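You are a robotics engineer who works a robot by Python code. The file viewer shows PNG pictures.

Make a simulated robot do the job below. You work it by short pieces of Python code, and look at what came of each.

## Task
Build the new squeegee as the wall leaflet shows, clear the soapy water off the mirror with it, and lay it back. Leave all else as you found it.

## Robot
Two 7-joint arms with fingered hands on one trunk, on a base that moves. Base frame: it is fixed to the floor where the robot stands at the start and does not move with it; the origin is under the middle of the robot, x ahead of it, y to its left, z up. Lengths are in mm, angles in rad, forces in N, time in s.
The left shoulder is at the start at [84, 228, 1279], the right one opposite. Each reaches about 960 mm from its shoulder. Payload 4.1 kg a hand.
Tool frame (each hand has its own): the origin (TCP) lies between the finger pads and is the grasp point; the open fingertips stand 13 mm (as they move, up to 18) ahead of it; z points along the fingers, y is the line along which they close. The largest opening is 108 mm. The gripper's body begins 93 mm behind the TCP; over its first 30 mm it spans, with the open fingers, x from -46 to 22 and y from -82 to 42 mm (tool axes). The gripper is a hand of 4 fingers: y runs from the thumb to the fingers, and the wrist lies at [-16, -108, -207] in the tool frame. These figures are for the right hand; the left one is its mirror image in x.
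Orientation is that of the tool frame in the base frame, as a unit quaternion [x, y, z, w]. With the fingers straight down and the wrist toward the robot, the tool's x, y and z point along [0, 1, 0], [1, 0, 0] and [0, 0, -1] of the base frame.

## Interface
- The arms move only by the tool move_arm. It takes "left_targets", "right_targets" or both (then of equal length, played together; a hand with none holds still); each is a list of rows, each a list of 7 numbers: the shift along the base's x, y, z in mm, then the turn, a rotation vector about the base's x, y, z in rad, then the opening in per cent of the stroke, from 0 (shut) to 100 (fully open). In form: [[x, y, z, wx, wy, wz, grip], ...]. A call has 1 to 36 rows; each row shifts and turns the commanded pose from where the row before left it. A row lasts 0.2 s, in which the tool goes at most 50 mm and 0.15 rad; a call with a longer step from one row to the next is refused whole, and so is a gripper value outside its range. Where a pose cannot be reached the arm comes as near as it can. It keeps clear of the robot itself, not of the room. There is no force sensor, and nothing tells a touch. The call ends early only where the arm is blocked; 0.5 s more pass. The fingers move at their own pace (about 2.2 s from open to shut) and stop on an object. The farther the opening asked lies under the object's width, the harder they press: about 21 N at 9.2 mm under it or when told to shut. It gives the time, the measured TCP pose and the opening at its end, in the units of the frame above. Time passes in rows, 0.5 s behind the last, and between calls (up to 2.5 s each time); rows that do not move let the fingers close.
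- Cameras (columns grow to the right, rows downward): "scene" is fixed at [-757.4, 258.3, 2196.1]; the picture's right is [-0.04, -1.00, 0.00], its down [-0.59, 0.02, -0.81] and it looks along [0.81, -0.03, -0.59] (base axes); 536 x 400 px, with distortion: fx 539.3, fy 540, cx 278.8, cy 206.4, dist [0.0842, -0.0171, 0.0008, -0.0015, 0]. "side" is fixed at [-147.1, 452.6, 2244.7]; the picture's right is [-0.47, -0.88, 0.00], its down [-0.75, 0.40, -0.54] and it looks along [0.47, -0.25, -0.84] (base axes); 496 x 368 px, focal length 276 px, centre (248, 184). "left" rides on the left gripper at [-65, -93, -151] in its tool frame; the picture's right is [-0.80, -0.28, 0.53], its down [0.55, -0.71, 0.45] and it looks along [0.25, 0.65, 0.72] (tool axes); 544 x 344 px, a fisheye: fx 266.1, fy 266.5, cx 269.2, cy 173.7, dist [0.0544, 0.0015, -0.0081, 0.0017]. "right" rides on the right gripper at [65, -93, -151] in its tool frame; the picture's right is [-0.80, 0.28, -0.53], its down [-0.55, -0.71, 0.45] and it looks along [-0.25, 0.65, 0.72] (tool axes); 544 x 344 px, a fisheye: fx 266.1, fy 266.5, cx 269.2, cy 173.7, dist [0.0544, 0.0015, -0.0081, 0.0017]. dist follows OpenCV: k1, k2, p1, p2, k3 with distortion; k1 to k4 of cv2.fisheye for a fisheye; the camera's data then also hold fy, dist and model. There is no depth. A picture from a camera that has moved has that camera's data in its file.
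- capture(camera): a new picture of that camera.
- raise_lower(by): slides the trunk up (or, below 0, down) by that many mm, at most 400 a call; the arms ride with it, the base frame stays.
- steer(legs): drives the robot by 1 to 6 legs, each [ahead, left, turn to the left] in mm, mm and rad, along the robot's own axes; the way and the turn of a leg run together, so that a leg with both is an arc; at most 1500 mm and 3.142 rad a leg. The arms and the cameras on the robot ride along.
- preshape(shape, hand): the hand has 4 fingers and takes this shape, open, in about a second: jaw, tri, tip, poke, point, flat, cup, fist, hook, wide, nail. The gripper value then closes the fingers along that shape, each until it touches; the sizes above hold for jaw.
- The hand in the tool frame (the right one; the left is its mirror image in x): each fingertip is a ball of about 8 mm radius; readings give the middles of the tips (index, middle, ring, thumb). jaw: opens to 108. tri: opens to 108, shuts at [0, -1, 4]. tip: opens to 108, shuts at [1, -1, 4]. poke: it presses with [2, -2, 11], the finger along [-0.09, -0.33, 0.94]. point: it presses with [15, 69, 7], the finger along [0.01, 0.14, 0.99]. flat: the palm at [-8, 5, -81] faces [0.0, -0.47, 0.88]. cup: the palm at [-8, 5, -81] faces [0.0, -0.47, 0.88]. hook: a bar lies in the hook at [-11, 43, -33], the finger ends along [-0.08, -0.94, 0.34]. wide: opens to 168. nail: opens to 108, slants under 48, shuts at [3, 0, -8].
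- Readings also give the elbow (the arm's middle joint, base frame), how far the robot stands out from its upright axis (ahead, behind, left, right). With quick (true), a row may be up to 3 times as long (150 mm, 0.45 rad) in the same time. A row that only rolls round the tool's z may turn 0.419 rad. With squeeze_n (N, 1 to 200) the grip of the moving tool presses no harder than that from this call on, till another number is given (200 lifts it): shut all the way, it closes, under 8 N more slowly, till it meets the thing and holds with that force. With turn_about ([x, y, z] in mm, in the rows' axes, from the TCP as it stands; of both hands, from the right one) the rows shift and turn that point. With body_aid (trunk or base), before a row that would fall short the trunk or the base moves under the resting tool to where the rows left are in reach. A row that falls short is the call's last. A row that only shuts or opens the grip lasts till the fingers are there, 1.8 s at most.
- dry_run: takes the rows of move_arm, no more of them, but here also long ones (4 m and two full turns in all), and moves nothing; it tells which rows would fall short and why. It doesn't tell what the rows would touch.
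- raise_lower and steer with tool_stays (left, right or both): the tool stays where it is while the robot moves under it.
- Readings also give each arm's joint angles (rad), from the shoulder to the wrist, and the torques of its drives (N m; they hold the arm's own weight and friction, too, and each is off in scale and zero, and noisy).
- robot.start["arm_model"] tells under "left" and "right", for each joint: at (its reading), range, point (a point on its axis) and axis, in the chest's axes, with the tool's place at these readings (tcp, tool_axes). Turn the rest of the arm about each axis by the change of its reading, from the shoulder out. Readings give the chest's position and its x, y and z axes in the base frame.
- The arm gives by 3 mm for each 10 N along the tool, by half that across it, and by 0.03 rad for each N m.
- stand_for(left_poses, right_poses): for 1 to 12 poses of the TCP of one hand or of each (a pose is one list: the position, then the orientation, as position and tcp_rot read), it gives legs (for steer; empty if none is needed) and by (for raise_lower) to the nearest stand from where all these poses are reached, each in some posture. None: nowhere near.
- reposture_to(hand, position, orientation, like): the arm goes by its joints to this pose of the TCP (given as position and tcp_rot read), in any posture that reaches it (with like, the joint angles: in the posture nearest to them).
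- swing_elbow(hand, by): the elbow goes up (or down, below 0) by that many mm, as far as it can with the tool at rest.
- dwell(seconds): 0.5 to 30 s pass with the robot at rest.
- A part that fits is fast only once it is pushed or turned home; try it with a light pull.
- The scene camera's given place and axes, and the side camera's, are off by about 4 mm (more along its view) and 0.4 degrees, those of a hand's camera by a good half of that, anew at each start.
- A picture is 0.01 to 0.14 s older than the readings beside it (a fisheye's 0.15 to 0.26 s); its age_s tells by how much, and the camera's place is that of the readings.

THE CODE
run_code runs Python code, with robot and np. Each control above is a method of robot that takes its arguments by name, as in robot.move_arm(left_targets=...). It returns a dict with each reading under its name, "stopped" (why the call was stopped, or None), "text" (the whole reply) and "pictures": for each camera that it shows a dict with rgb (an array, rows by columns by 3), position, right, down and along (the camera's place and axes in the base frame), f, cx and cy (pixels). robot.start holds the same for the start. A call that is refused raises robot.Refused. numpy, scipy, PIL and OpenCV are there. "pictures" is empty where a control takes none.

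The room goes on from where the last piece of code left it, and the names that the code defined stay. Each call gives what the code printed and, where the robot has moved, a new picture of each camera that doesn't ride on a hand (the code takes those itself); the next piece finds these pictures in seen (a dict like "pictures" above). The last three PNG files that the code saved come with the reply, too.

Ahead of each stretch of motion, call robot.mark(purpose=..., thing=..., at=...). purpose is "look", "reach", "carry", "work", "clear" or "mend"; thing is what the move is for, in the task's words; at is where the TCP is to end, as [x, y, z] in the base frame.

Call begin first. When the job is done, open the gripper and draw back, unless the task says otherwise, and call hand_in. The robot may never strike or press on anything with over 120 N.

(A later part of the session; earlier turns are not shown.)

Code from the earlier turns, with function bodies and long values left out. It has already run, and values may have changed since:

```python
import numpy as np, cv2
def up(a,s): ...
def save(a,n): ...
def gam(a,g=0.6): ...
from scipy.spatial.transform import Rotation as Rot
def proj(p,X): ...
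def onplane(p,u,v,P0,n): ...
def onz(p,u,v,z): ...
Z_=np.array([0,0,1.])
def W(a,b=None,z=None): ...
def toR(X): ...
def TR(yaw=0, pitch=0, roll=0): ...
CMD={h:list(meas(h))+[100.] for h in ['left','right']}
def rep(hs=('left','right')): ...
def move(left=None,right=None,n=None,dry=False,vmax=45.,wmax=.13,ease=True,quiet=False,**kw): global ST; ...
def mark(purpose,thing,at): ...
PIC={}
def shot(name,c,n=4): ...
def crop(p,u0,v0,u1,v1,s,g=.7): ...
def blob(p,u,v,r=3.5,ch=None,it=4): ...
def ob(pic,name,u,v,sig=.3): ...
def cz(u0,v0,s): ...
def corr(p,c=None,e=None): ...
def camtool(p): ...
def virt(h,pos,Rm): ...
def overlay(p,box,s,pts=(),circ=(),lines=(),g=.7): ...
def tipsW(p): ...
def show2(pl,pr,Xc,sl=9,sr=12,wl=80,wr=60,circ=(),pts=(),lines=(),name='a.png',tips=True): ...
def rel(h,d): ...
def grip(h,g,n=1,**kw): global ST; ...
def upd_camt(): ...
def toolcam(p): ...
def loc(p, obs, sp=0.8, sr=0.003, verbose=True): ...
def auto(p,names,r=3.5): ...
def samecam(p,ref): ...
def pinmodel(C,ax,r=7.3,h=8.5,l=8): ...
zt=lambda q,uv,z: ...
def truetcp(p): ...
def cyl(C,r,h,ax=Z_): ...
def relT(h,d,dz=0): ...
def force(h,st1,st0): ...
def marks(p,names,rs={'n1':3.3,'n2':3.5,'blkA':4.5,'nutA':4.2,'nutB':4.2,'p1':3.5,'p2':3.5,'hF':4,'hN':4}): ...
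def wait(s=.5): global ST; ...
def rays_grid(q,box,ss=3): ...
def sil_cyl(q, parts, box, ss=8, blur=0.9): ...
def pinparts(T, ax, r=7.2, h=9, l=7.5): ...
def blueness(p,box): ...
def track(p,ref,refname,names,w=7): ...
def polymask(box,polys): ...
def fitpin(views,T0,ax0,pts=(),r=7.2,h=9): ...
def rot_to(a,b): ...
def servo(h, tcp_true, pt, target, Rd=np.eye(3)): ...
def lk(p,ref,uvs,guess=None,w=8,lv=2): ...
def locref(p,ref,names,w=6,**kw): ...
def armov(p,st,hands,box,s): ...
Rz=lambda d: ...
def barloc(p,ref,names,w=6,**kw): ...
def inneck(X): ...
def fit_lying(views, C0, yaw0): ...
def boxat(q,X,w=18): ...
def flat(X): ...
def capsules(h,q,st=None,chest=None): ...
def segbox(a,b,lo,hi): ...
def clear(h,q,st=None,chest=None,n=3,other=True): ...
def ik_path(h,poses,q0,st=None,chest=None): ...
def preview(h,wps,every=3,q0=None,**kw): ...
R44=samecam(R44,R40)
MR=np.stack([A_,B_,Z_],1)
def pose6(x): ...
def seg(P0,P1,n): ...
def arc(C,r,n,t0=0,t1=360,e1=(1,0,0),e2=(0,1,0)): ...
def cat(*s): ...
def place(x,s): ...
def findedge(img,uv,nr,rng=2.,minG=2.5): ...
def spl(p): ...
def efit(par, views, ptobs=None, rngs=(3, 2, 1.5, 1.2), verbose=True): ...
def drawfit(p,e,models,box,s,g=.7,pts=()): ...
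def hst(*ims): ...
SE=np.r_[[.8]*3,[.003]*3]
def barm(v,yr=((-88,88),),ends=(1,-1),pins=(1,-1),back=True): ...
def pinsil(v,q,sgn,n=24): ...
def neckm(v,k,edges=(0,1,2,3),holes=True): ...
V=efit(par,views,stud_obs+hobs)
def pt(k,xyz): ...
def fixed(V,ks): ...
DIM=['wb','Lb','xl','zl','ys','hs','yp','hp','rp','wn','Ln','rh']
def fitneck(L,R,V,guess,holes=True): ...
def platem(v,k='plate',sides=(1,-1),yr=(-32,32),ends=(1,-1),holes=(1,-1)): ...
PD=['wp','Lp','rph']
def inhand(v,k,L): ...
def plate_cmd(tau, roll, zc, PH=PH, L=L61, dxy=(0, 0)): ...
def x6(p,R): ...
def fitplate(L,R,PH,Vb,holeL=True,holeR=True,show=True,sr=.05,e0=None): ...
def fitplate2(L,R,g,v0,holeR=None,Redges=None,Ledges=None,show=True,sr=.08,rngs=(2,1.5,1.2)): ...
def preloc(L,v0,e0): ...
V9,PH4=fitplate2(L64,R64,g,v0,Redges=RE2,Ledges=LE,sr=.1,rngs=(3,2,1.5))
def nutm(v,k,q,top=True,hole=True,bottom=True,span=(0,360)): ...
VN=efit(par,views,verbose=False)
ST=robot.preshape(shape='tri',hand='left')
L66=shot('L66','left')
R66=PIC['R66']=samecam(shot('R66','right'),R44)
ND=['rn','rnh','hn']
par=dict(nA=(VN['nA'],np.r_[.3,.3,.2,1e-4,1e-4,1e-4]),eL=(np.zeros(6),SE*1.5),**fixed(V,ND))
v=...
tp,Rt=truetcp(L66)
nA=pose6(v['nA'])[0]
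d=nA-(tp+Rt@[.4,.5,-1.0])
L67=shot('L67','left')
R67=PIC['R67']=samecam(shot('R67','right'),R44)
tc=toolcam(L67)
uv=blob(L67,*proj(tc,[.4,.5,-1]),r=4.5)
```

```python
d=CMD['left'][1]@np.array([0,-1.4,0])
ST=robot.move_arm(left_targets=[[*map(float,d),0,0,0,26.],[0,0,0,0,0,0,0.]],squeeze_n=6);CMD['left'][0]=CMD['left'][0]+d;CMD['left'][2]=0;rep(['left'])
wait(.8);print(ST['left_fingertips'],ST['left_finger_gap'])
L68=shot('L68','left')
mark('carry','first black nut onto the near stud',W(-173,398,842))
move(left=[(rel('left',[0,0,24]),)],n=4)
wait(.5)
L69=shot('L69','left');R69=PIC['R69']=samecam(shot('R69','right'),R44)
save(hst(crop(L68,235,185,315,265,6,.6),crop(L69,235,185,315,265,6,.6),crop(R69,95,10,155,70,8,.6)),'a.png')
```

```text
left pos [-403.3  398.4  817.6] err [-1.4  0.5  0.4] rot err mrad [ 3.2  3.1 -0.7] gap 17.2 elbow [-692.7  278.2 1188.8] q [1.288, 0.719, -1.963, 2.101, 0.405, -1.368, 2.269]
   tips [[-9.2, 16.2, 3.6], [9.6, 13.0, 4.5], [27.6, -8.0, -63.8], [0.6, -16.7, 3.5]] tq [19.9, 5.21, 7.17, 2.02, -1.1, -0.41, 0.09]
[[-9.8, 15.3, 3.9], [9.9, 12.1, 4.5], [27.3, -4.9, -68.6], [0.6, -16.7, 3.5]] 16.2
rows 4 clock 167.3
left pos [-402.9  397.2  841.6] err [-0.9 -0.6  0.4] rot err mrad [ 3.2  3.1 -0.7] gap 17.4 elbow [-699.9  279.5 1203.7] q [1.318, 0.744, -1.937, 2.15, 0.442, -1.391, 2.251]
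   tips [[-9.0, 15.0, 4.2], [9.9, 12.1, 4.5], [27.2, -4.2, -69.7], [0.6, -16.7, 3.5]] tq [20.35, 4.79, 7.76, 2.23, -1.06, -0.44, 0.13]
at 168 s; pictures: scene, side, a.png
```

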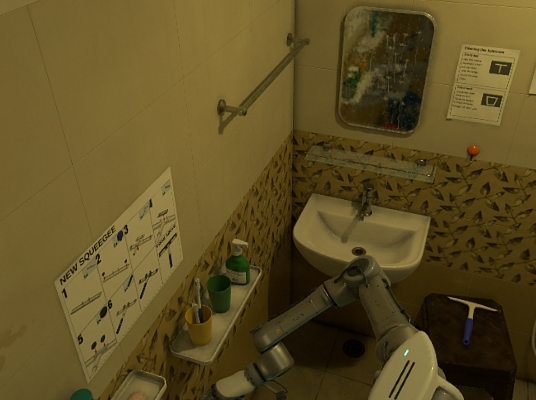

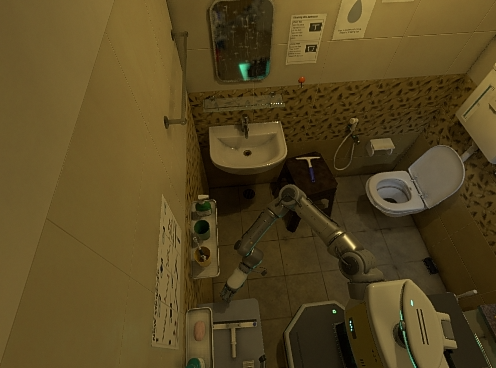

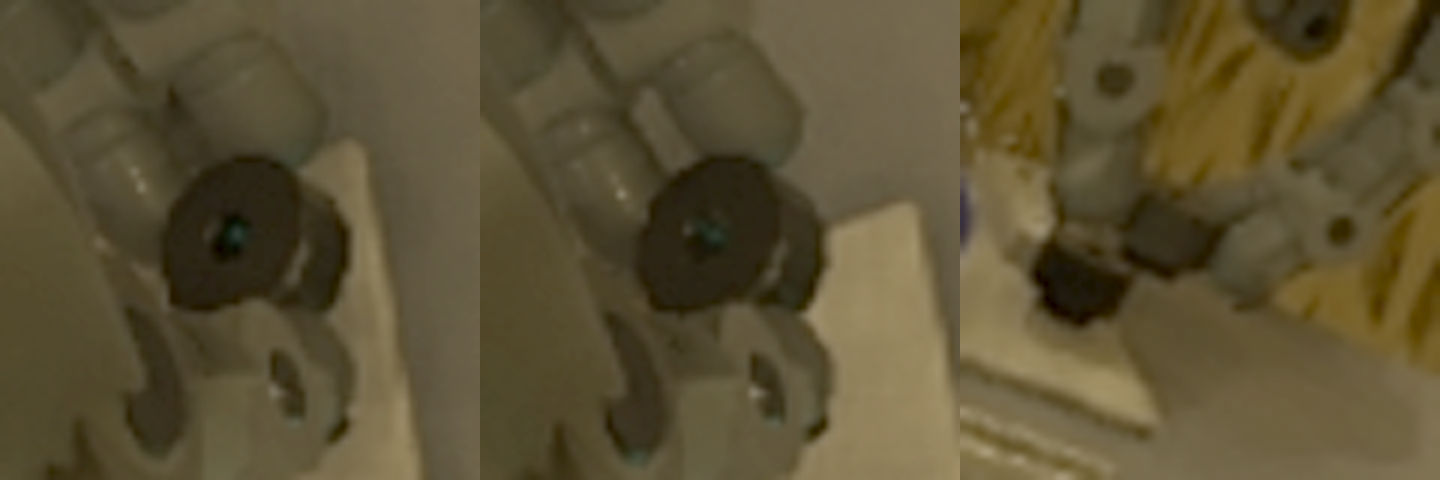

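```python
def nutarcs(v,k,q,arcs):
    # arcs: list of (height, radius key, from, to) with angles from the direction toward the camera
    p,R=pose6(v[k]);d=R.T@(q['position']-p);th=np.degrees(np.arctan2(d[1],d[0]))
    return place(v[k],cat(*[arc((0,0,-v['hn'] if h=='b' else 0),v[r],max(4,int((t1-t0)/(9 if r=='rn' else 36))),th+t0,th+t1) for h,r,t0,t1 in arcs]))
AL=[('t','rn',20,275),('b','rn',0,75),('t','rnh',0,360)]
L69['e']=L66['e'];tp,Rt=truetcp(L69);L69['e']=L66['e']
g=x6(tp+Rt@[1.5,-1,-1.5],Rz(0)@MR@Rot.from_rotvec([0,-.15,0]).as_matrix())
par=dict(n=(g,np.r_[2,2,1,.3,.3,1e-4]),**fixed(V,ND))
v=efit(par,[(L69,None,lambda v:nutarcs(v,'n',corr(L69),AL))],rngs=(3,2,1.5,1.2))
p,R=pose6(v['n']);NH=(Rt.T@(p-tp),Rt.T@R[:,2]);print('top in tool',NH[0],'axis in tool',NH[1].round(3).tolist())
save(drawfit(L69,L69['e'],[nutarcs(v,'n',corr(L69),AL)[0]],(245,195,305,255),12,g=.5),'a.png')
```

```text
rms px 0.4 n [(45, 46)]
  n [-402.1   398.71  843.18   -2.95   -2.76   -0.  ] +- [0.37 0.38 0.71 1.61 0.87 0.01]
  rn [10.44] +- [0.]
  rnh [2.87] +- [0.]
  hn [10.42] +- [0.]
top in tool [ 0.6  0.8 -1.4] axis in tool [0.04, 0.062, -0.997]
at 168 s; pictures: a.png
```

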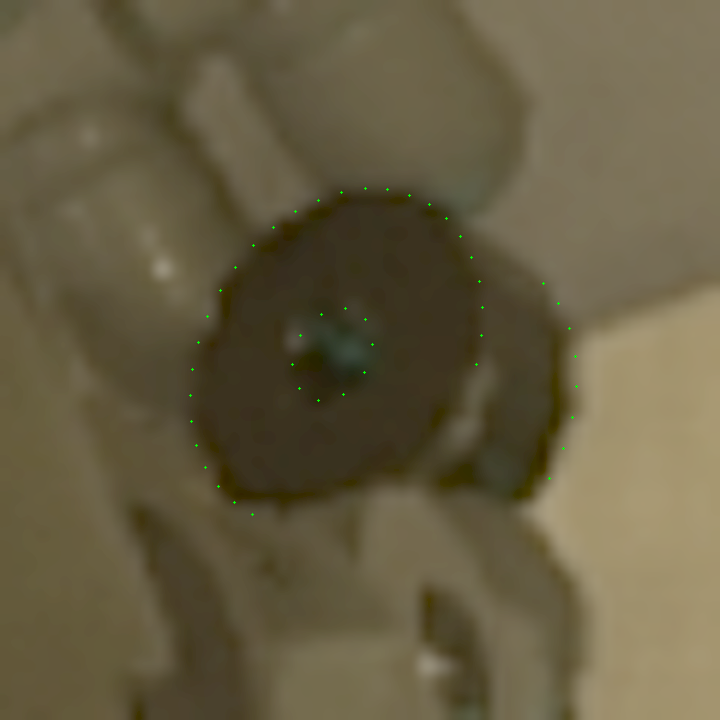

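```python
bp,bR=pose6(V9['bar']);sN=bp+bR@[0,-24.1,20.1];print(toR(sN))
def nut_pose(NH,yaw,top):
    R=TR(yaw);ax=R@NH[1];R=Rot.from_rotvec(np.cross(ax,Z_)).as_matrix()@R
    return top-R@NH[0],R
p,Rn=nut_pose(NH,45,sN+[0,0,14.7+6]);print(toR(p))
move(left=[(W(-375,398,857),TR(15)),(p+W(-8,0,8),Rn),(p,Rn)],vmax=32)
wait(.6)
L70=shot('L70','left');R70=PIC['R70']=samecam(shot('R70','right'),R44)
save(hst(crop(L70,220,130,380,310,4.5,.6),crop(R70,135,75,235,175,7.5,.6)),'a.png');save(hst(gam(L70['rgb'],.7),gam(R70['rgb'],.7)),'b.png')
```

```text
[-172.9  397.7  828.3]
[-172.   397.6  847.6]
rows 10 clock 170.3
left pos [-173.3  396.   848.6] err [-1.3 -1.5  1. ] rot err mrad [-1.2  2.9  0.4] gap 17.8 elbow [-421.8  288.9 1152. ] q [1.379, 0.003, -1.669, 1.51, 0.986, -1.861, 2.602]
   tips [[-9.0, 15.0, 4.2], [9.9, 12.1, 4.5], [27.2, -4.2, -69.7], [0.1, -16.9, 2.6]] tq [19.82, 2.78, 7.78, 0.66, -1.15, -0.57, 0.11]
at 171 s; pictures: scene, side, a.png, b.png
```

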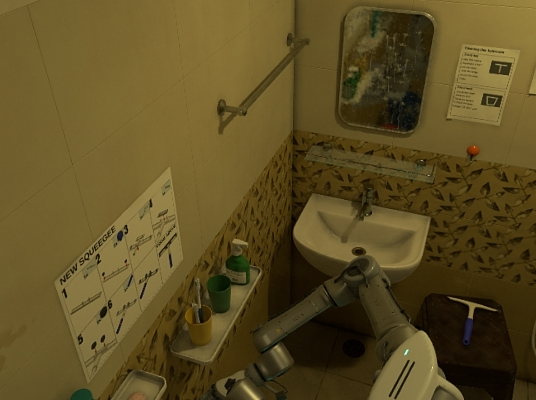

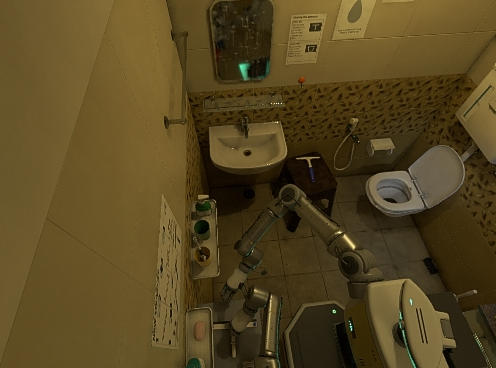

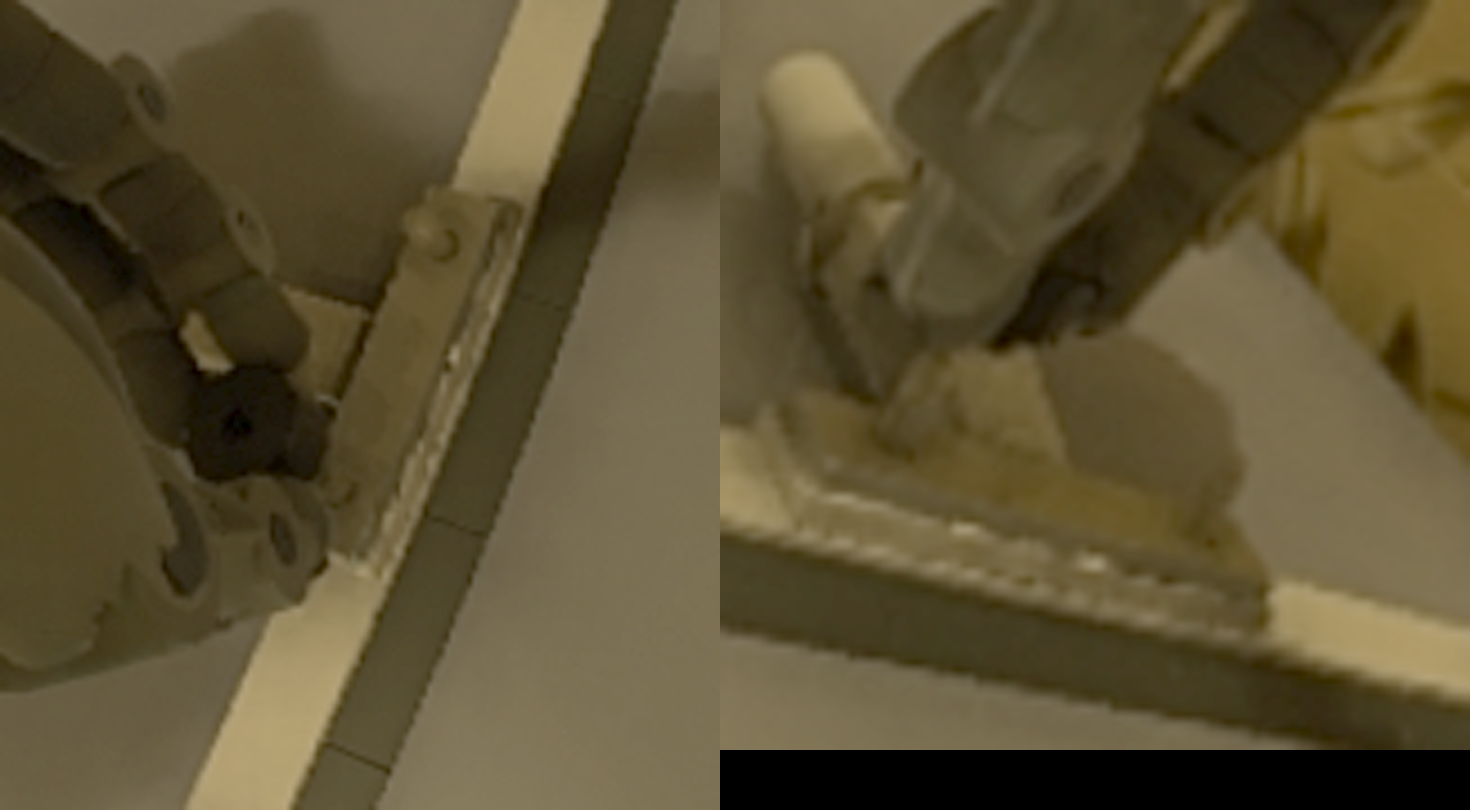

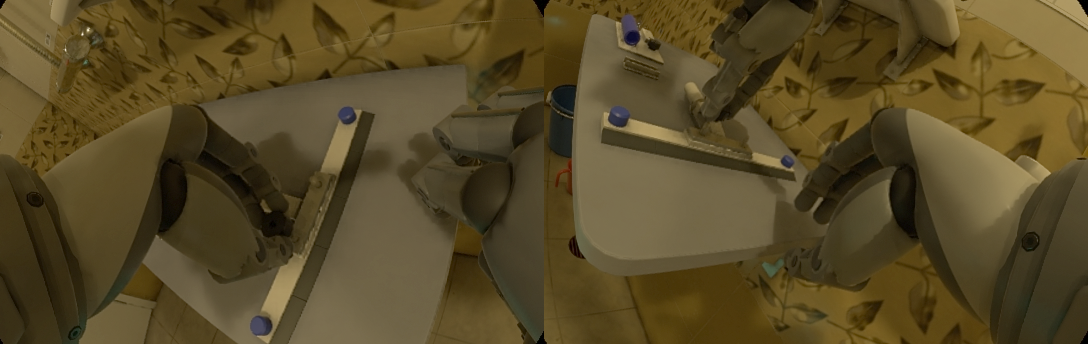

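```python
def locbar(L,R,Vb,yr=((-88,-50),(45,88)),pins=(1,-1),ends=(1,),back=True,Rpins=(1,-1),e0=None,sb=1.5,rngs=(4,2.5,1.5,1.2)):
    par=dict(eL=(np.zeros(6) if e0 is None else e0,SE*1.5),eR=(V['eR'],SE*.05),bar=(Vb['bar'],np.r_[sb,sb,.2,.001,.01,.01*sb]),**fixed(V,DIM+PD+ND))
    mb=lambda v:cat(barm(v,yr,ends=ends,back=back),*[pinsil(v,corr(L),s) for s in pins])
    views=[(L,'eL',mb)]
    if R is not None: views.append((R,'eR',lambda v:cat(barm(v,((-80,-45),(60,85)),ends=(-1,)),*[pinsil(v,corr(R),s) for s in Rpins])))
    v=efit(par,views,rngs=rngs,verbose=False);L['e']=v['eL']
    if R is not None: R['e']=v['eR']
    print('bar',v['bar'][:3].round(2).tolist(),np.degrees(v['bar'][3:]).round(2).tolist(),'eL',toR(v['eL'][:3]).round(1).tolist());v['_m']=mb(v)[0];return v
V10=locbar(L70,R70,V9)
ims=[]
for L in(L67,L68,L69,L70):
    a=L['rgb'][195:255,245:305].astype(float);a=np.clip((a/ (np.percentile(a,75)))**.6*170,0,255)
    ims.append(up(a.astype(np.uint8),6))
save(np.vstack([hst(*ims),hst(drawfit(L70,V10['eL'],[V10['_m']],(230,95,410,344),2),crop(R69,108,22,138,52,16,.5),np.zeros((10,600,3)))]),'a.png')
```

```text
bar [-171.87, 421.63, 808.35] [0.05, 0.92, -2.32] eL [-1.0, 0.5, 0.5]
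at 171 s; pictures: a.png
```

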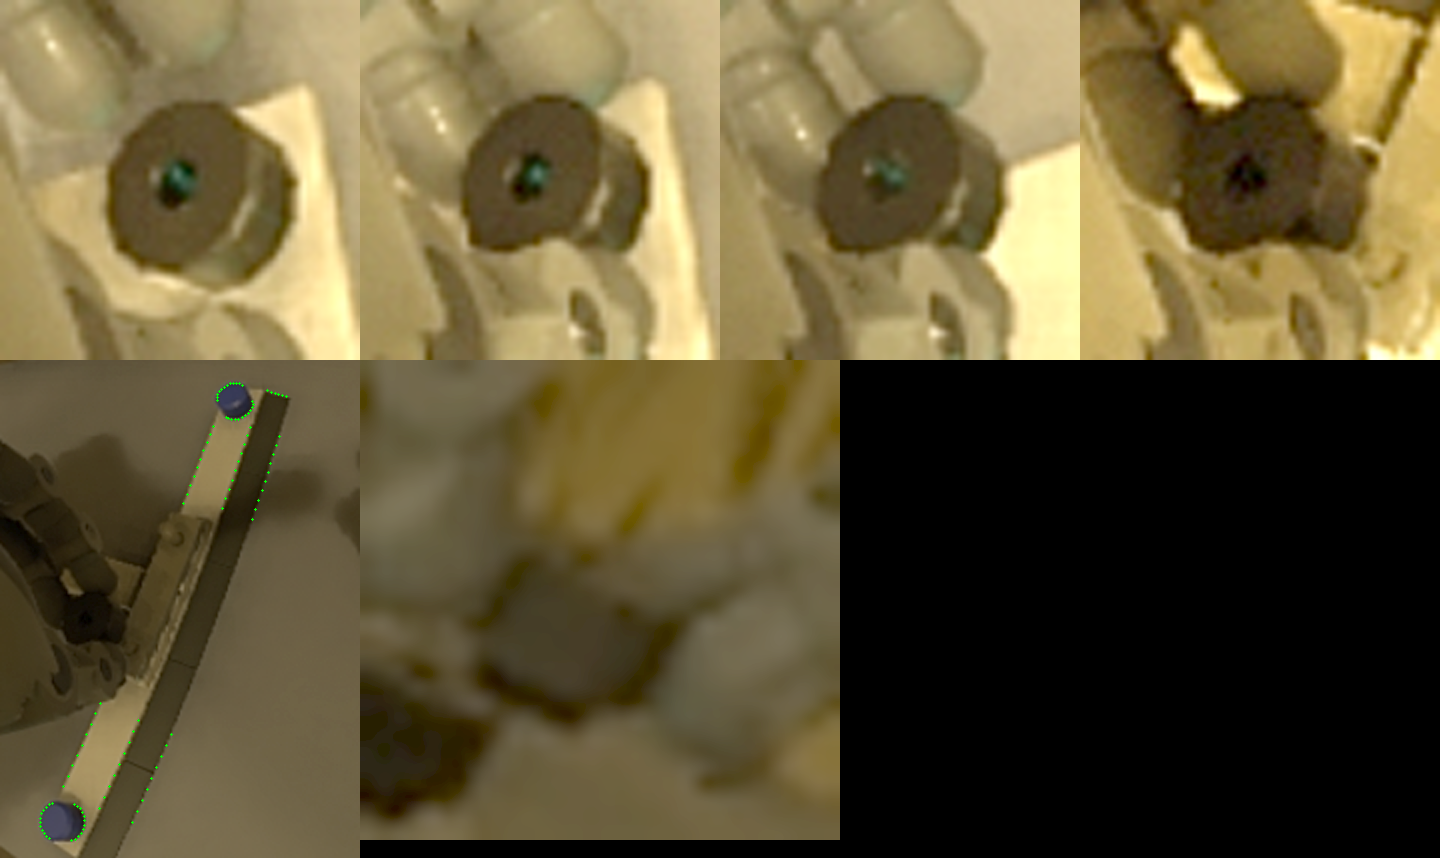

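```python
def nutsil(v,k,q,arcs,sides=()):
    p,R=pose6(v[k]);d=R.T@(q['position']-p);th=np.arctan2(d[1],d[0]);S=[nutarcs(v,k,q,arcs)]
    for s in sides:
        a=th+s*np.arccos(v['rn']/np.hypot(*d[:2]));x,y=v['rn']*np.cos(a),v['rn']*np.sin(a);S.append(place(v[k],seg((x,y,-2),(x,y,-v['hn']+1),6)))
    return cat(*S)
def fitnut(L,g_top,g_ax,arcs,sides=(),zs=.4,free=False,box=(245,195,305,255),rngs=(2.5,1.8,1.3)):
    tp,Rt=truetcp(L);g=x6(tp+Rt@g_top,rot_to(Z_,Rt@g_ax)@MR)
    par=dict(n=(g,np.r_[2,2,zs,1e-4 if free else .2,1e-4 if free else .2,1e-4]),**fixed(V,ND))
    if free: par.update({k:(V[k],1.) for k in ND})
    m=lambda v:nutsil(v,'n',corr(L),arcs,sides)
    v=efit(par,[(L,None,m)],rngs=rngs,verbose=False);p,R=pose6(v['n']);nh=(Rt.T@(p-tp),Rt.T@R[:,2])
    print('top',nh[0].round(2).tolist(),'axis',nh[1].round(3).tolist(),'hub',(nh[0]-14.7*nh[1]).round(2).tolist(),[round(float(v[k]),2) for k in ND])
    return nh,v,drawfit(L,L.get('e'),[m(v)[0]],box,6,g=.45)
AL=[('t','rn',-15,235),('b','rn',5,80)]
L67['e']=L68['e']=L66['e']
_,v,i0=fitnut(L67,np.array([.1,-1,-1.]),truetcp(L67)[1].T@Z_,[('t','rn',0,360),('b','rn',-80,80)],(1,-1),free=True)
V.update({k:v[k] for k in ND})
ims=[i0]
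for L in(L67,L68,L69,L70):
    nh,v,im=fitnut(L,np.array([.1,-1,-1.]) if L is L67 else np.array([.8,.6,-1.2]),np.array([0,0,-1.]) if L is L67 else np.array([.06,.06,-1.]),AL,(1,));ims.append(im)
save(hst(*ims[1:]),'a.png')
```

```text
top [-0.35, -0.53, -1.0] axis [0.003, 0.003, -1.0] hub [-0.4, -0.57, 13.7] [10.38, 2.87, 10.47]
top [-0.18, -0.21, -0.99] axis [0.045, 0.065, -0.997] hub [-0.84, -1.17, 13.66] [10.38, 2.87, 10.47]
top [0.17, 0.87, -1.15] axis [0.042, 0.078, -0.996] hub [-0.45, -0.27, 13.5] [10.38, 2.87, 10.47]
top [0.41, 1.17, -1.19] axis [0.02, 0.081, -0.997] hub [0.12, -0.02, 13.46] [10.38, 2.87, 10.47]
top [0.14, 1.23, -1.18] axis [0.001, 0.109, -0.994] hub [0.13, -0.37, 13.43] [10.38, 2.87, 10.47]
at 171 s; pictures: a.png
```

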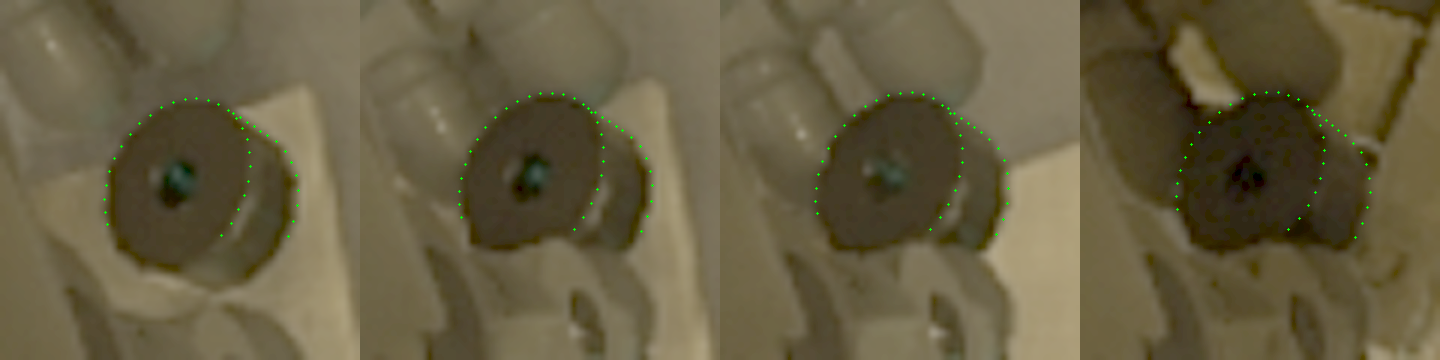

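```python
HUB=np.array([.5,.45,13.5]);NAX=np.array([-.01,.02,-1.]);NAX/=np.linalg.norm(NAX)
def stud(v,s,z=20.1):
    bp,bR=pose6(v['bar']);return bp+bR@[0,s*24.1,z]
def hubrep(L,v,s,HUB=None):
    HUB=globals()['HUB'] if HUB is None else HUB
    tp,Rt=truetcp(L);d=toR(tp+Rt@HUB-stud(v,s));print('hub - stud top',d.round(2).tolist(),'axis',toR(Rt@NAX).round(3).tolist());return d
hubrep(L70,V10,-1)
tp,Rt=truetcp(L70);ax=pose6(V10['bar'])[1][:,2]
p,Rn=servo('left',tp,tp+Rt@HUB,stud(V10,-1)+[0,0,1.5],rot_to(Rt@NAX,ax));print(toR(p-CMD['left'][0]))
move(left=[(p,Rn)],n=3,squeeze_n=9)
wait(.6)
L71=shot('L71','left');R71=PIC['R71']=samecam(shot('R71','right'),R44)
V11=locbar(L71,R71,V10);hubrep(L71,V11,-1)
nh,v,im=fitnut(L71,np.array([.2,1.2,-1.2]),np.array([.02,.08,-1.]),AL,(1,))
save(hst(im,crop(R71,140,90,210,150,8,.5)),'a.png')
```

```text
hub - stud top [-1.25, 0.28, 6.92] axis [0.065, 0.0, 0.998]
[ 0.6 -0.3 -5.4]
rows 3 clock 172.0
left pos [-172.7  397.2  841.1] err [-1.2 -0.1 -1.1] rot err mrad [-0.9  2.5  0. ] gap 15.7 elbow [-432.7  289.9 1145.1] q [1.361, 0.026, -1.667, 1.534, 0.956, -1.827, 2.621]
   tips [[-10.3, 14.2, 3.5], [8.3, 12.1, 4.6], [27.2, -4.2, -69.7], [0.7, -16.6, 3.2]] tq [20.01, 2.32, 8.28, 0.85, -1.17, -0.66, 0.1]
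bar [-171.65, 421.6, 808.4] [0.02, 0.89, -2.28] eL [1.0, 0.8, -0.1]
hub - stud top [-0.19, 0.42, 0.82] axis [0.021, -0.004, 1.0]
top [-0.38, 0.91, -1.16] axis [-0.073, 0.107, -0.992] hub [0.69, -0.66, 13.41] [10.38, 2.87, 10.47]
at 173 s; pictures: scene, side, a.png
```

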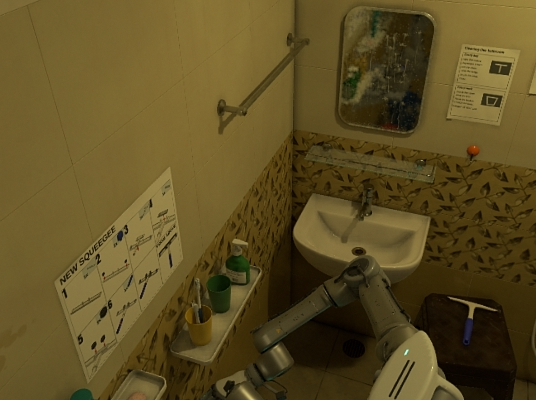

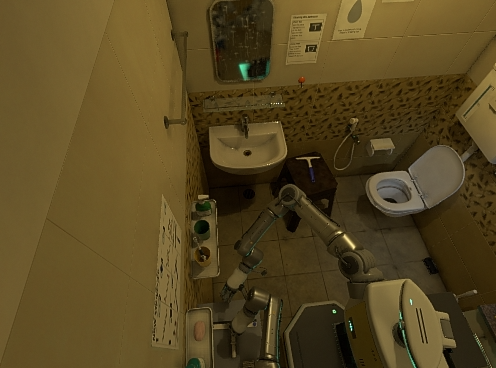

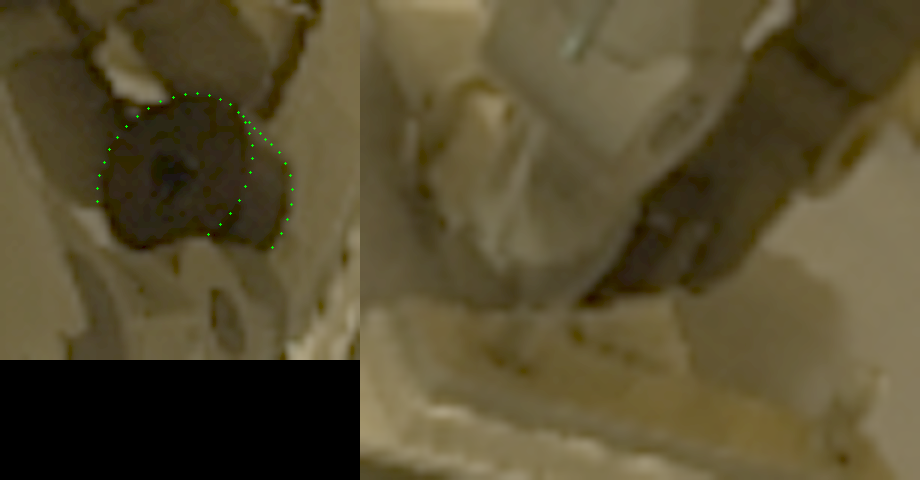

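```python
move(left=[(rel('left',[0,-.3,-4]),)],n=3)
wait(.5)
L72=shot('L72','left',8);R72=PIC['R72']=samecam(shot('R72','right'),R44)
V12=locbar(L72,R72,V11);hubrep(L72,V12,-1);print('F',force('left',L72['st'],L71['st']))
nh,v,im=fitnut(L72,np.array([.2,1.2,-1.2]),np.array([.02,.08,-1.]),AL,(1,))
save(hst(crop(L71,245,195,305,255,6,.45),crop(L72,245,195,305,255,6,.45),crop(R72,140,90,210,150,8,.5)),'a.png')
```

```text
rows 3 clock 173.7
left pos [-173.9  396.8  839.3] err [-2.5 -0.2  1.1] rot err mrad [-0.9  2.5  0. ] gap 15.5 elbow [-432.8  288.5 1141.3] q [1.354, 0.021, -1.67, 1.525, 0.951, -1.822, 2.62]
   tips [[-10.3, 14.2, 3.5], [8.3, 12.1, 4.6], [27.2, -4.2, -69.7], [0.7, -16.6, 3.2]] tq [20.61, 2.77, 7.97, 0.88, -1.17, -0.59, 0.11]
bar [-171.08, 422.27, 808.38] [0.0, 0.94, -2.02] eL [0.9, 0.0, 0.4]
hub - stud top [-0.63, -0.24, -3.08] axis [0.019, -0.003, 1.0]
F [ 0.2 -0.5  0.2]
top [-0.42, 0.98, -1.15] axis [-0.055, 0.091, -0.994] hub [0.39, -0.36, 13.46] [10.38, 2.87, 10.47]
at 174 s; pictures: scene, side, a.png
```

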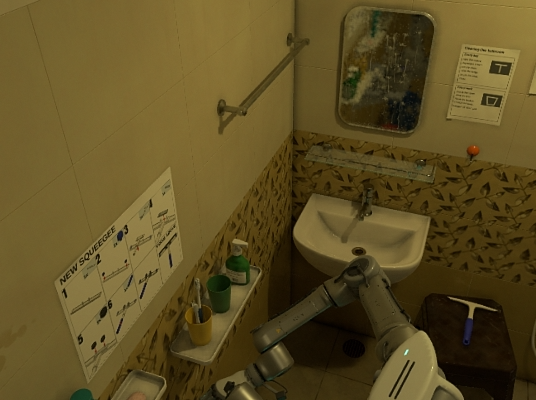

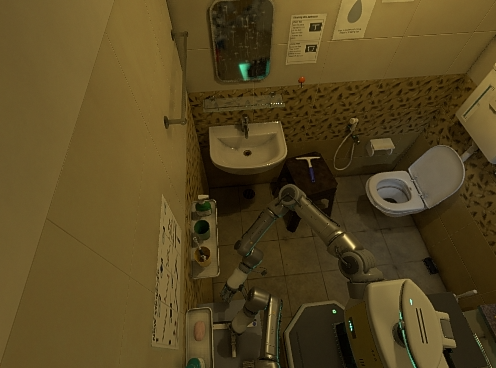

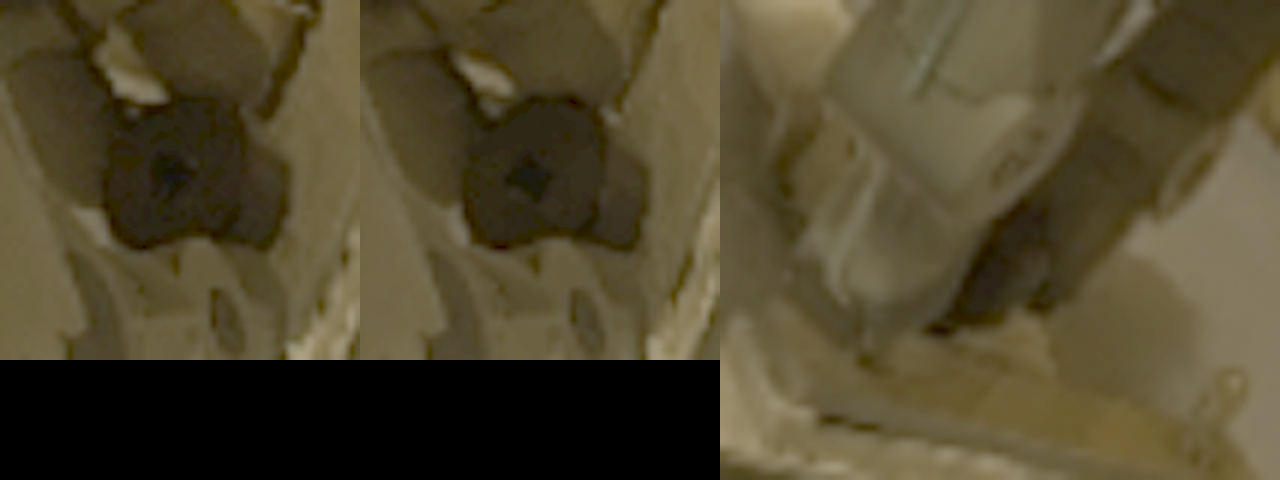

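```python
move(left=[(rel('left',[0.3,0,-4]),)],n=3)
wait(.5)
L73=shot('L73','left',8);R73=PIC['R73']=samecam(shot('R73','right'),R44)
V13=locbar(L73,R73,V12);hubrep(L73,V13,-1);print('F',force('left',L73['st'],L71['st']))
nh,v,im=fitnut(L73,np.array([.2,1.2,-1.2]),np.array([.02,.08,-1.]),AL,(1,))
save(hst(crop(L72,245,195,305,255,6,.45),crop(L73,245,195,305,255,6,.45),crop(R73,140,90,210,150,8,.5)),'a.png')
```

```text
rows 3 clock 175.3
left pos [-171.8  395.7  835.4] err [-0.7 -1.3  1.2] rot err mrad [-0.9  2.5  0. ] gap 14.9 elbow [-432.9  287.2 1140.9] q [1.349, 0.017, -1.676, 1.518, 0.948, -1.819, 2.62]
   tips [[-10.0, 13.3, 3.7], [8.3, 12.1, 4.6], [27.2, -4.2, -69.7], [0.7, -16.6, 3.2]] tq [20.27, 2.49, 8.18, 0.99, -1.11, -0.58, 0.08]
bar [-170.62, 422.38, 808.33] [0.01, 0.76, -1.81] eL [0.7, -0.0, -0.1]
hub - stud top [-0.55, -0.64, -6.87] axis [0.017, 0.001, 1.0]
F [ 0.2 -0.3  0.1]
top [-0.48, 1.15, -1.11] axis [-0.094, 0.146, -0.985] hub [0.91, -1.0, 13.36] [10.38, 2.87, 10.47]
at 176 s; pictures: scene, side, a.png
```

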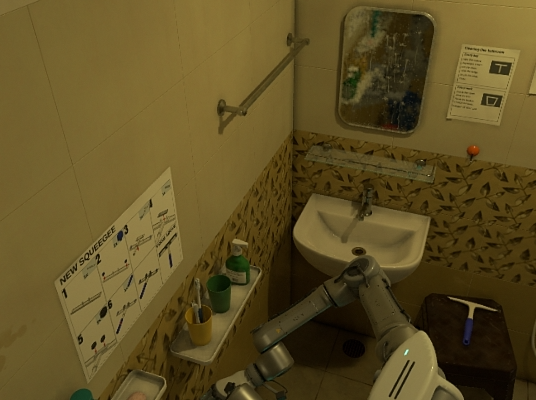

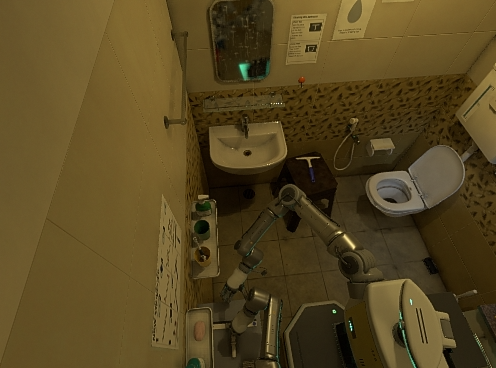

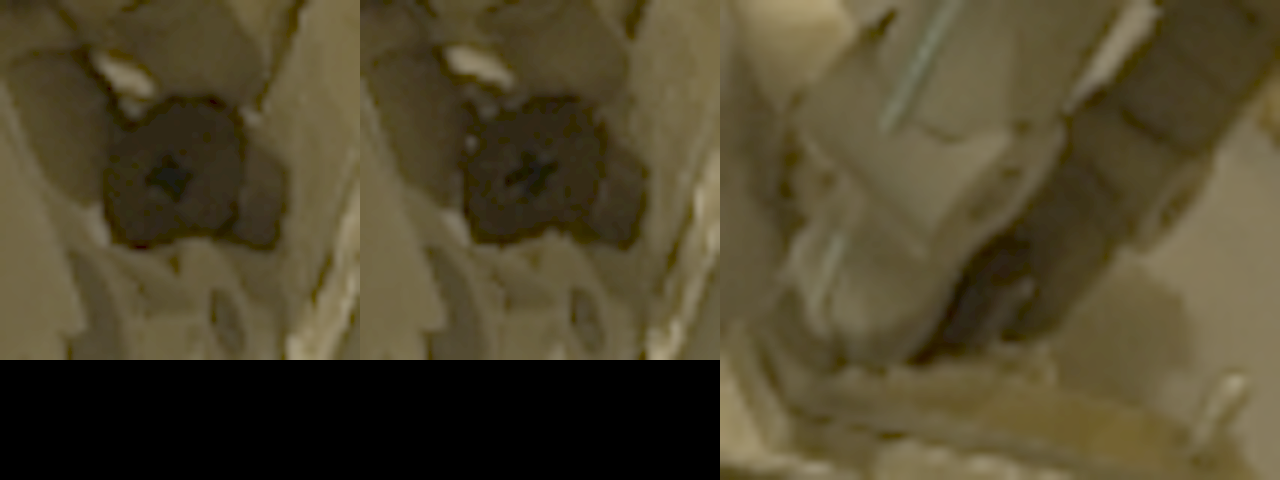

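```python
move(left=[(rel('left',[0,0,-4.3]),)],n=3)
wait(.5)
L74=shot('L74','left',8);R74=PIC['R74']=samecam(shot('R74','right'),R44)
V14=locbar(L74,R74,V13);hubrep(L74,V14,-1);print('F',force('left',L74['st'],L71['st']))
nh,v,im=fitnut(L74,np.array([.2,1.2,-1.2]),np.array([.02,.08,-1.]),AL,(1,))
save(hst(crop(L73,245,195,305,255,6,.45),crop(L74,245,195,305,255,6,.45),crop(R74,140,90,210,150,8,.5)),'a.png')
```

```text
rows 3 clock 176.9
left pos [-172.5  395.9  832.3] err [-1.4 -1.   2.4] rot err mrad [1.9 2.  1.9] gap 14.9 elbow [-431.2  285.1 1138.6] q [1.346, 0.014, -1.679, 1.511, 0.942, -1.815, 2.62]
   tips [[-10.0, 13.3, 3.7], [9.4, 12.5, 4.1], [27.2, -4.2, -69.7], [0.1, -14.8, 3.4]] tq [18.13, 1.07, 6.89, 0.6, -0.44, -0.07, 0.01]
bar [-170.6, 422.72, 808.32] [0.0, 0.62, -1.75] eL [0.9, 0.5, 0.8]
hub - stud top [-0.56, -0.81, -9.03] axis [0.017, -0.003, 1.0]
F [-0.3  0.6  5. ]
top [0.22, 1.81, -1.34] axis [-0.103, 0.068, -0.992] hub [1.73, 0.8, 13.24] [10.38, 2.87, 10.47]
at 177 s; pictures: scene, side, a.png
```

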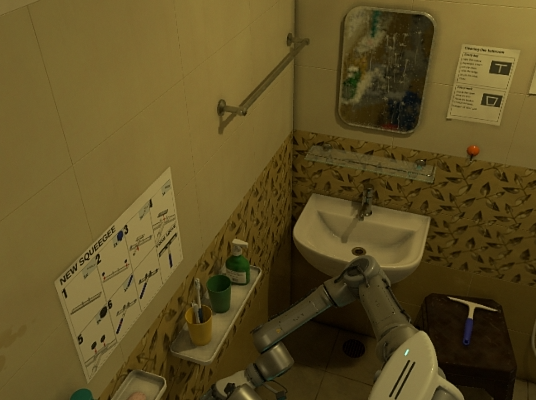

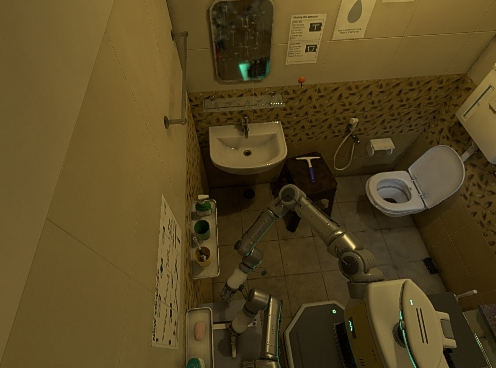

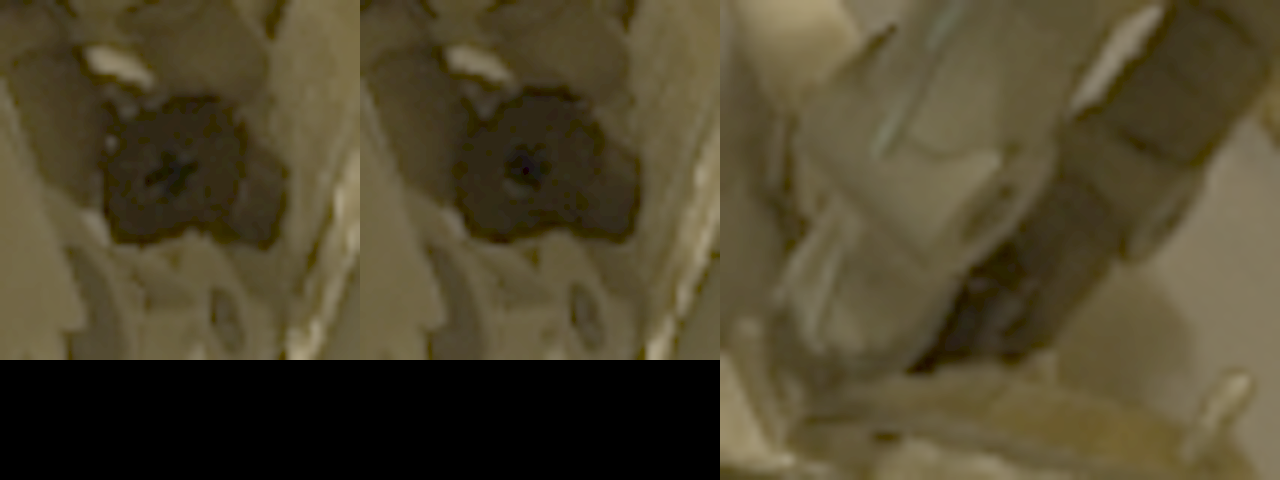

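```python
def turn(h,deg,dz=0,piv=(.4,.9,5),g=None,step=.2,**kw):
    # yaw the hand about the vertical through the tool point piv
    global ST
    n=int(np.ceil(abs(np.radians(deg))/step));v=np.ones(n)
    if n>=4: n+=1;v=np.ones(n);v[0]=v[-1]=.5
    f=np.cumsum(v)/v.sum();p0,R0_,g0=CMD[h];c=p0+R0_@np.array(piv,float);g=g0 if g is None else g
    rows=[];pp=p0;fp=0
    for t in f:
        Rn=Rz(deg*t)@R0_;p=c-Rn@np.array(piv,float)+[0,0,dz*t]
        rows.append([*map(float,p-pp),0,0,float(np.radians(deg*(t-fp))),float(g)]);pp=p;fp=t
    ST=robot.move_arm(**{h+'_targets':rows},**kw);CMD[h]=[pp,Rn,g]
    if ST['stopped']: print('STOPPED',ST['stopped'],ST['text'])
    rep([h])
mark('work','screw the first black nut onto the near stud',CMD['left'][0])
turn('left',-60,step=.14)
wait(.5)
L75=shot('L75','left',8);R75=PIC['R75']=samecam(shot('R75','right'),R44)
save(hst(crop(L75,220,130,380,310,4.5,.6),crop(R75,135,85,225,165,8,.5)),'a.png');save(hst(gam(L75['rgb'],.7),gam(R75['rgb'],.7)),'b.png')
```

```text
left pos [-172.6  395.2  832.2] err [-0.6 -1.1  2.3] rot err mrad [ 7.5  2.  -1.2] gap 14.9 elbow [-517.   314.  1198.9] q [1.454, 0.272, -1.943, 1.817, 0.494, -1.18, 2.047]
   tips [[-9.6, 13.6, 4.4], [8.8, 12.1, 4.3], [27.2, -4.2, -69.7], [0.1, -14.8, 3.4]] tq [18.82, 4.09, 7.24, 1.01, -0.63, 0.13, 0.05]
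at 180 s; pictures: scene, side, a.png, b.png
```

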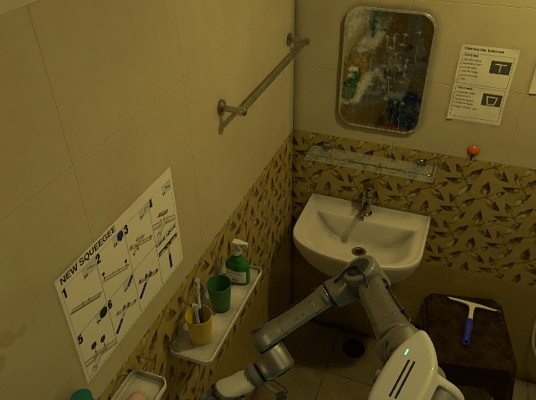

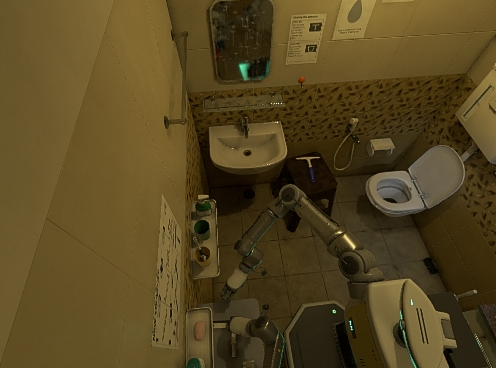

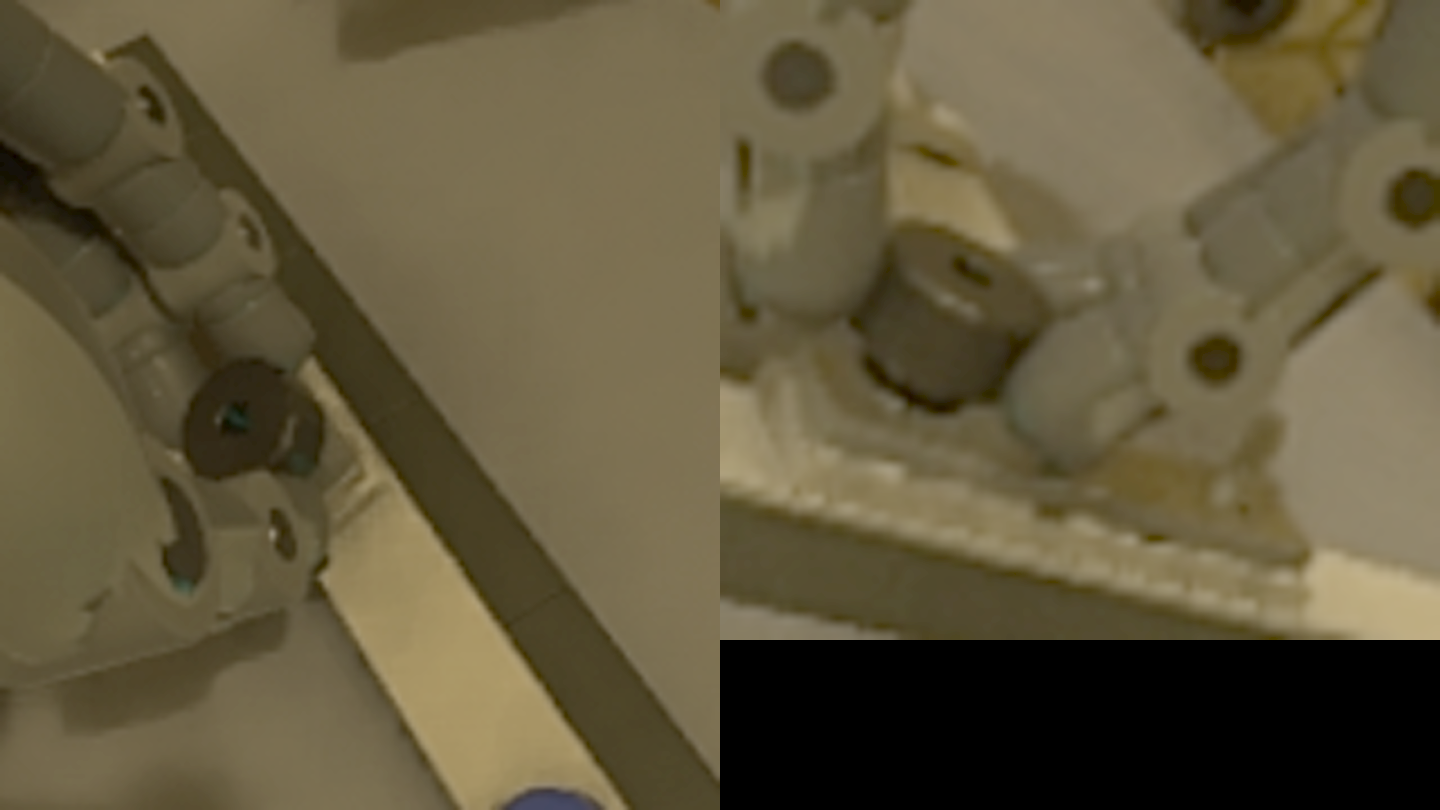

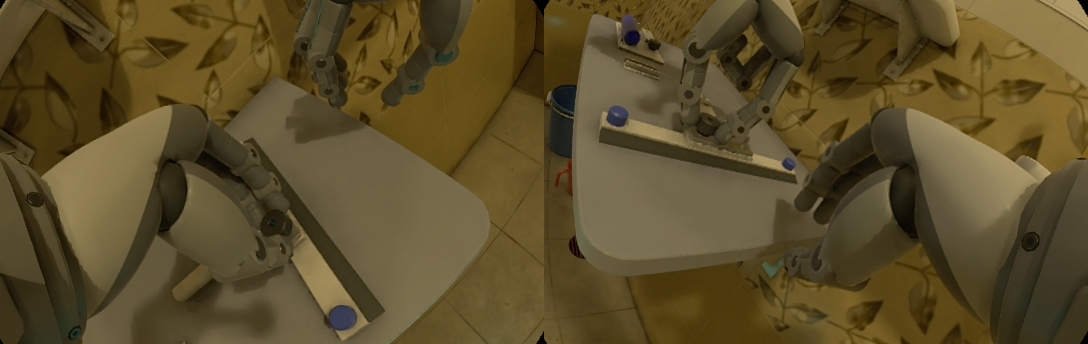

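```python
def barfrompins(R,Vb):
    # quick planar guess from the two blue pins in the right camera
    q=corr(R,None,V['eR']);a=R['rgb'].astype(float);m=(a[...,2]-a[...,0]>8).astype(np.uint8);n,lab,stt,cen=cv2.connectedComponentsWithStats(m)
    bp,bR=pose6(Vb['bar']);out=[]
    for s in(-1,1):
        uv=proj(q,bp+bR@[0,s*99.4,4.8]);i=min([i for i in range(1,n) if stt[i,4]>15],key=lambda i:np.hypot(*(cen[i]-uv)));out.append(toR(onz(q,*cen[i],813.3)))
    d=out[1]-out[0];g=Vb['bar'].copy();g[:2]=(out[0][:2]+out[1][:2])/2;g[5]=np.arctan2(-d[0],d[1]);return {**Vb,'bar':g}
g=barfrompins(R75,V14);print(g['bar'][:3],np.degrees(g['bar'][5]))
V15=locbar(L75,R75,g,yr=((-88,-55),),pins=(-1,),ends=(-1,),sb=2)
hubrep(L75,V15,-1)
def nutheight(L,R,v,s,g=6.,AL_=AL,AR=[('t','rn',90,270),('b','rn',-70,30)],show=True):
    bp,bR=pose6(v['bar']);par=dict(n=(x6(bp+bR@[0,s*24.1,20.1+g],bR),np.r_[.7,.7,3,.05,.05,1e-4]),**fixed(V,ND));views=[]
    if L is not None: views.append((L,None,lambda v:nutsil(v,'n',corr(L),AL_,(1,))))
    if R is not None: views.append((R,None,lambda v:nutsil(v,'n',corr(R),AR)))
    w=efit(par,views,rngs=(3,2,1.3),verbose=False);p,Rn=pose6(w['n']);print('nut top - bar (bar axes)',(bR.T@(p-bp)-[0,s*24.1,0]).round(2).tolist(),'axis',(bR.T@Rn[:,2]).round(3).tolist())
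    if show:
        ims=[]
        for P_,_,m in views:
            uv=proj(corr(P_),p).astype(int);ims.append(drawfit(P_,P_.get('e'),[m(w)[0]],(uv[0]-28,uv[1]-22,uv[0]+28,uv[1]+34),12,g=.5,pts=[p,bp+bR@[0,s*24.1,9]]))
        save(hst(*ims),'a.png')
    return w
w=nutheight(L75,R75,V15,-1)
```

```text
[-170.7  420.8  808.3] -3.5525358421249216
bar [-169.48, 420.22, 808.35] [0.01, 0.85, -3.72] eL [0.4, 0.7, -0.9]
hub - stud top [-0.98, 0.47, -9.92] axis [0.01, -0.022, 1.0]
nut top - bar (bar axes) [0.14, 0.26, 25.76] axis [0.08, -0.041, 0.996]
at 180 s; pictures: a.png
```

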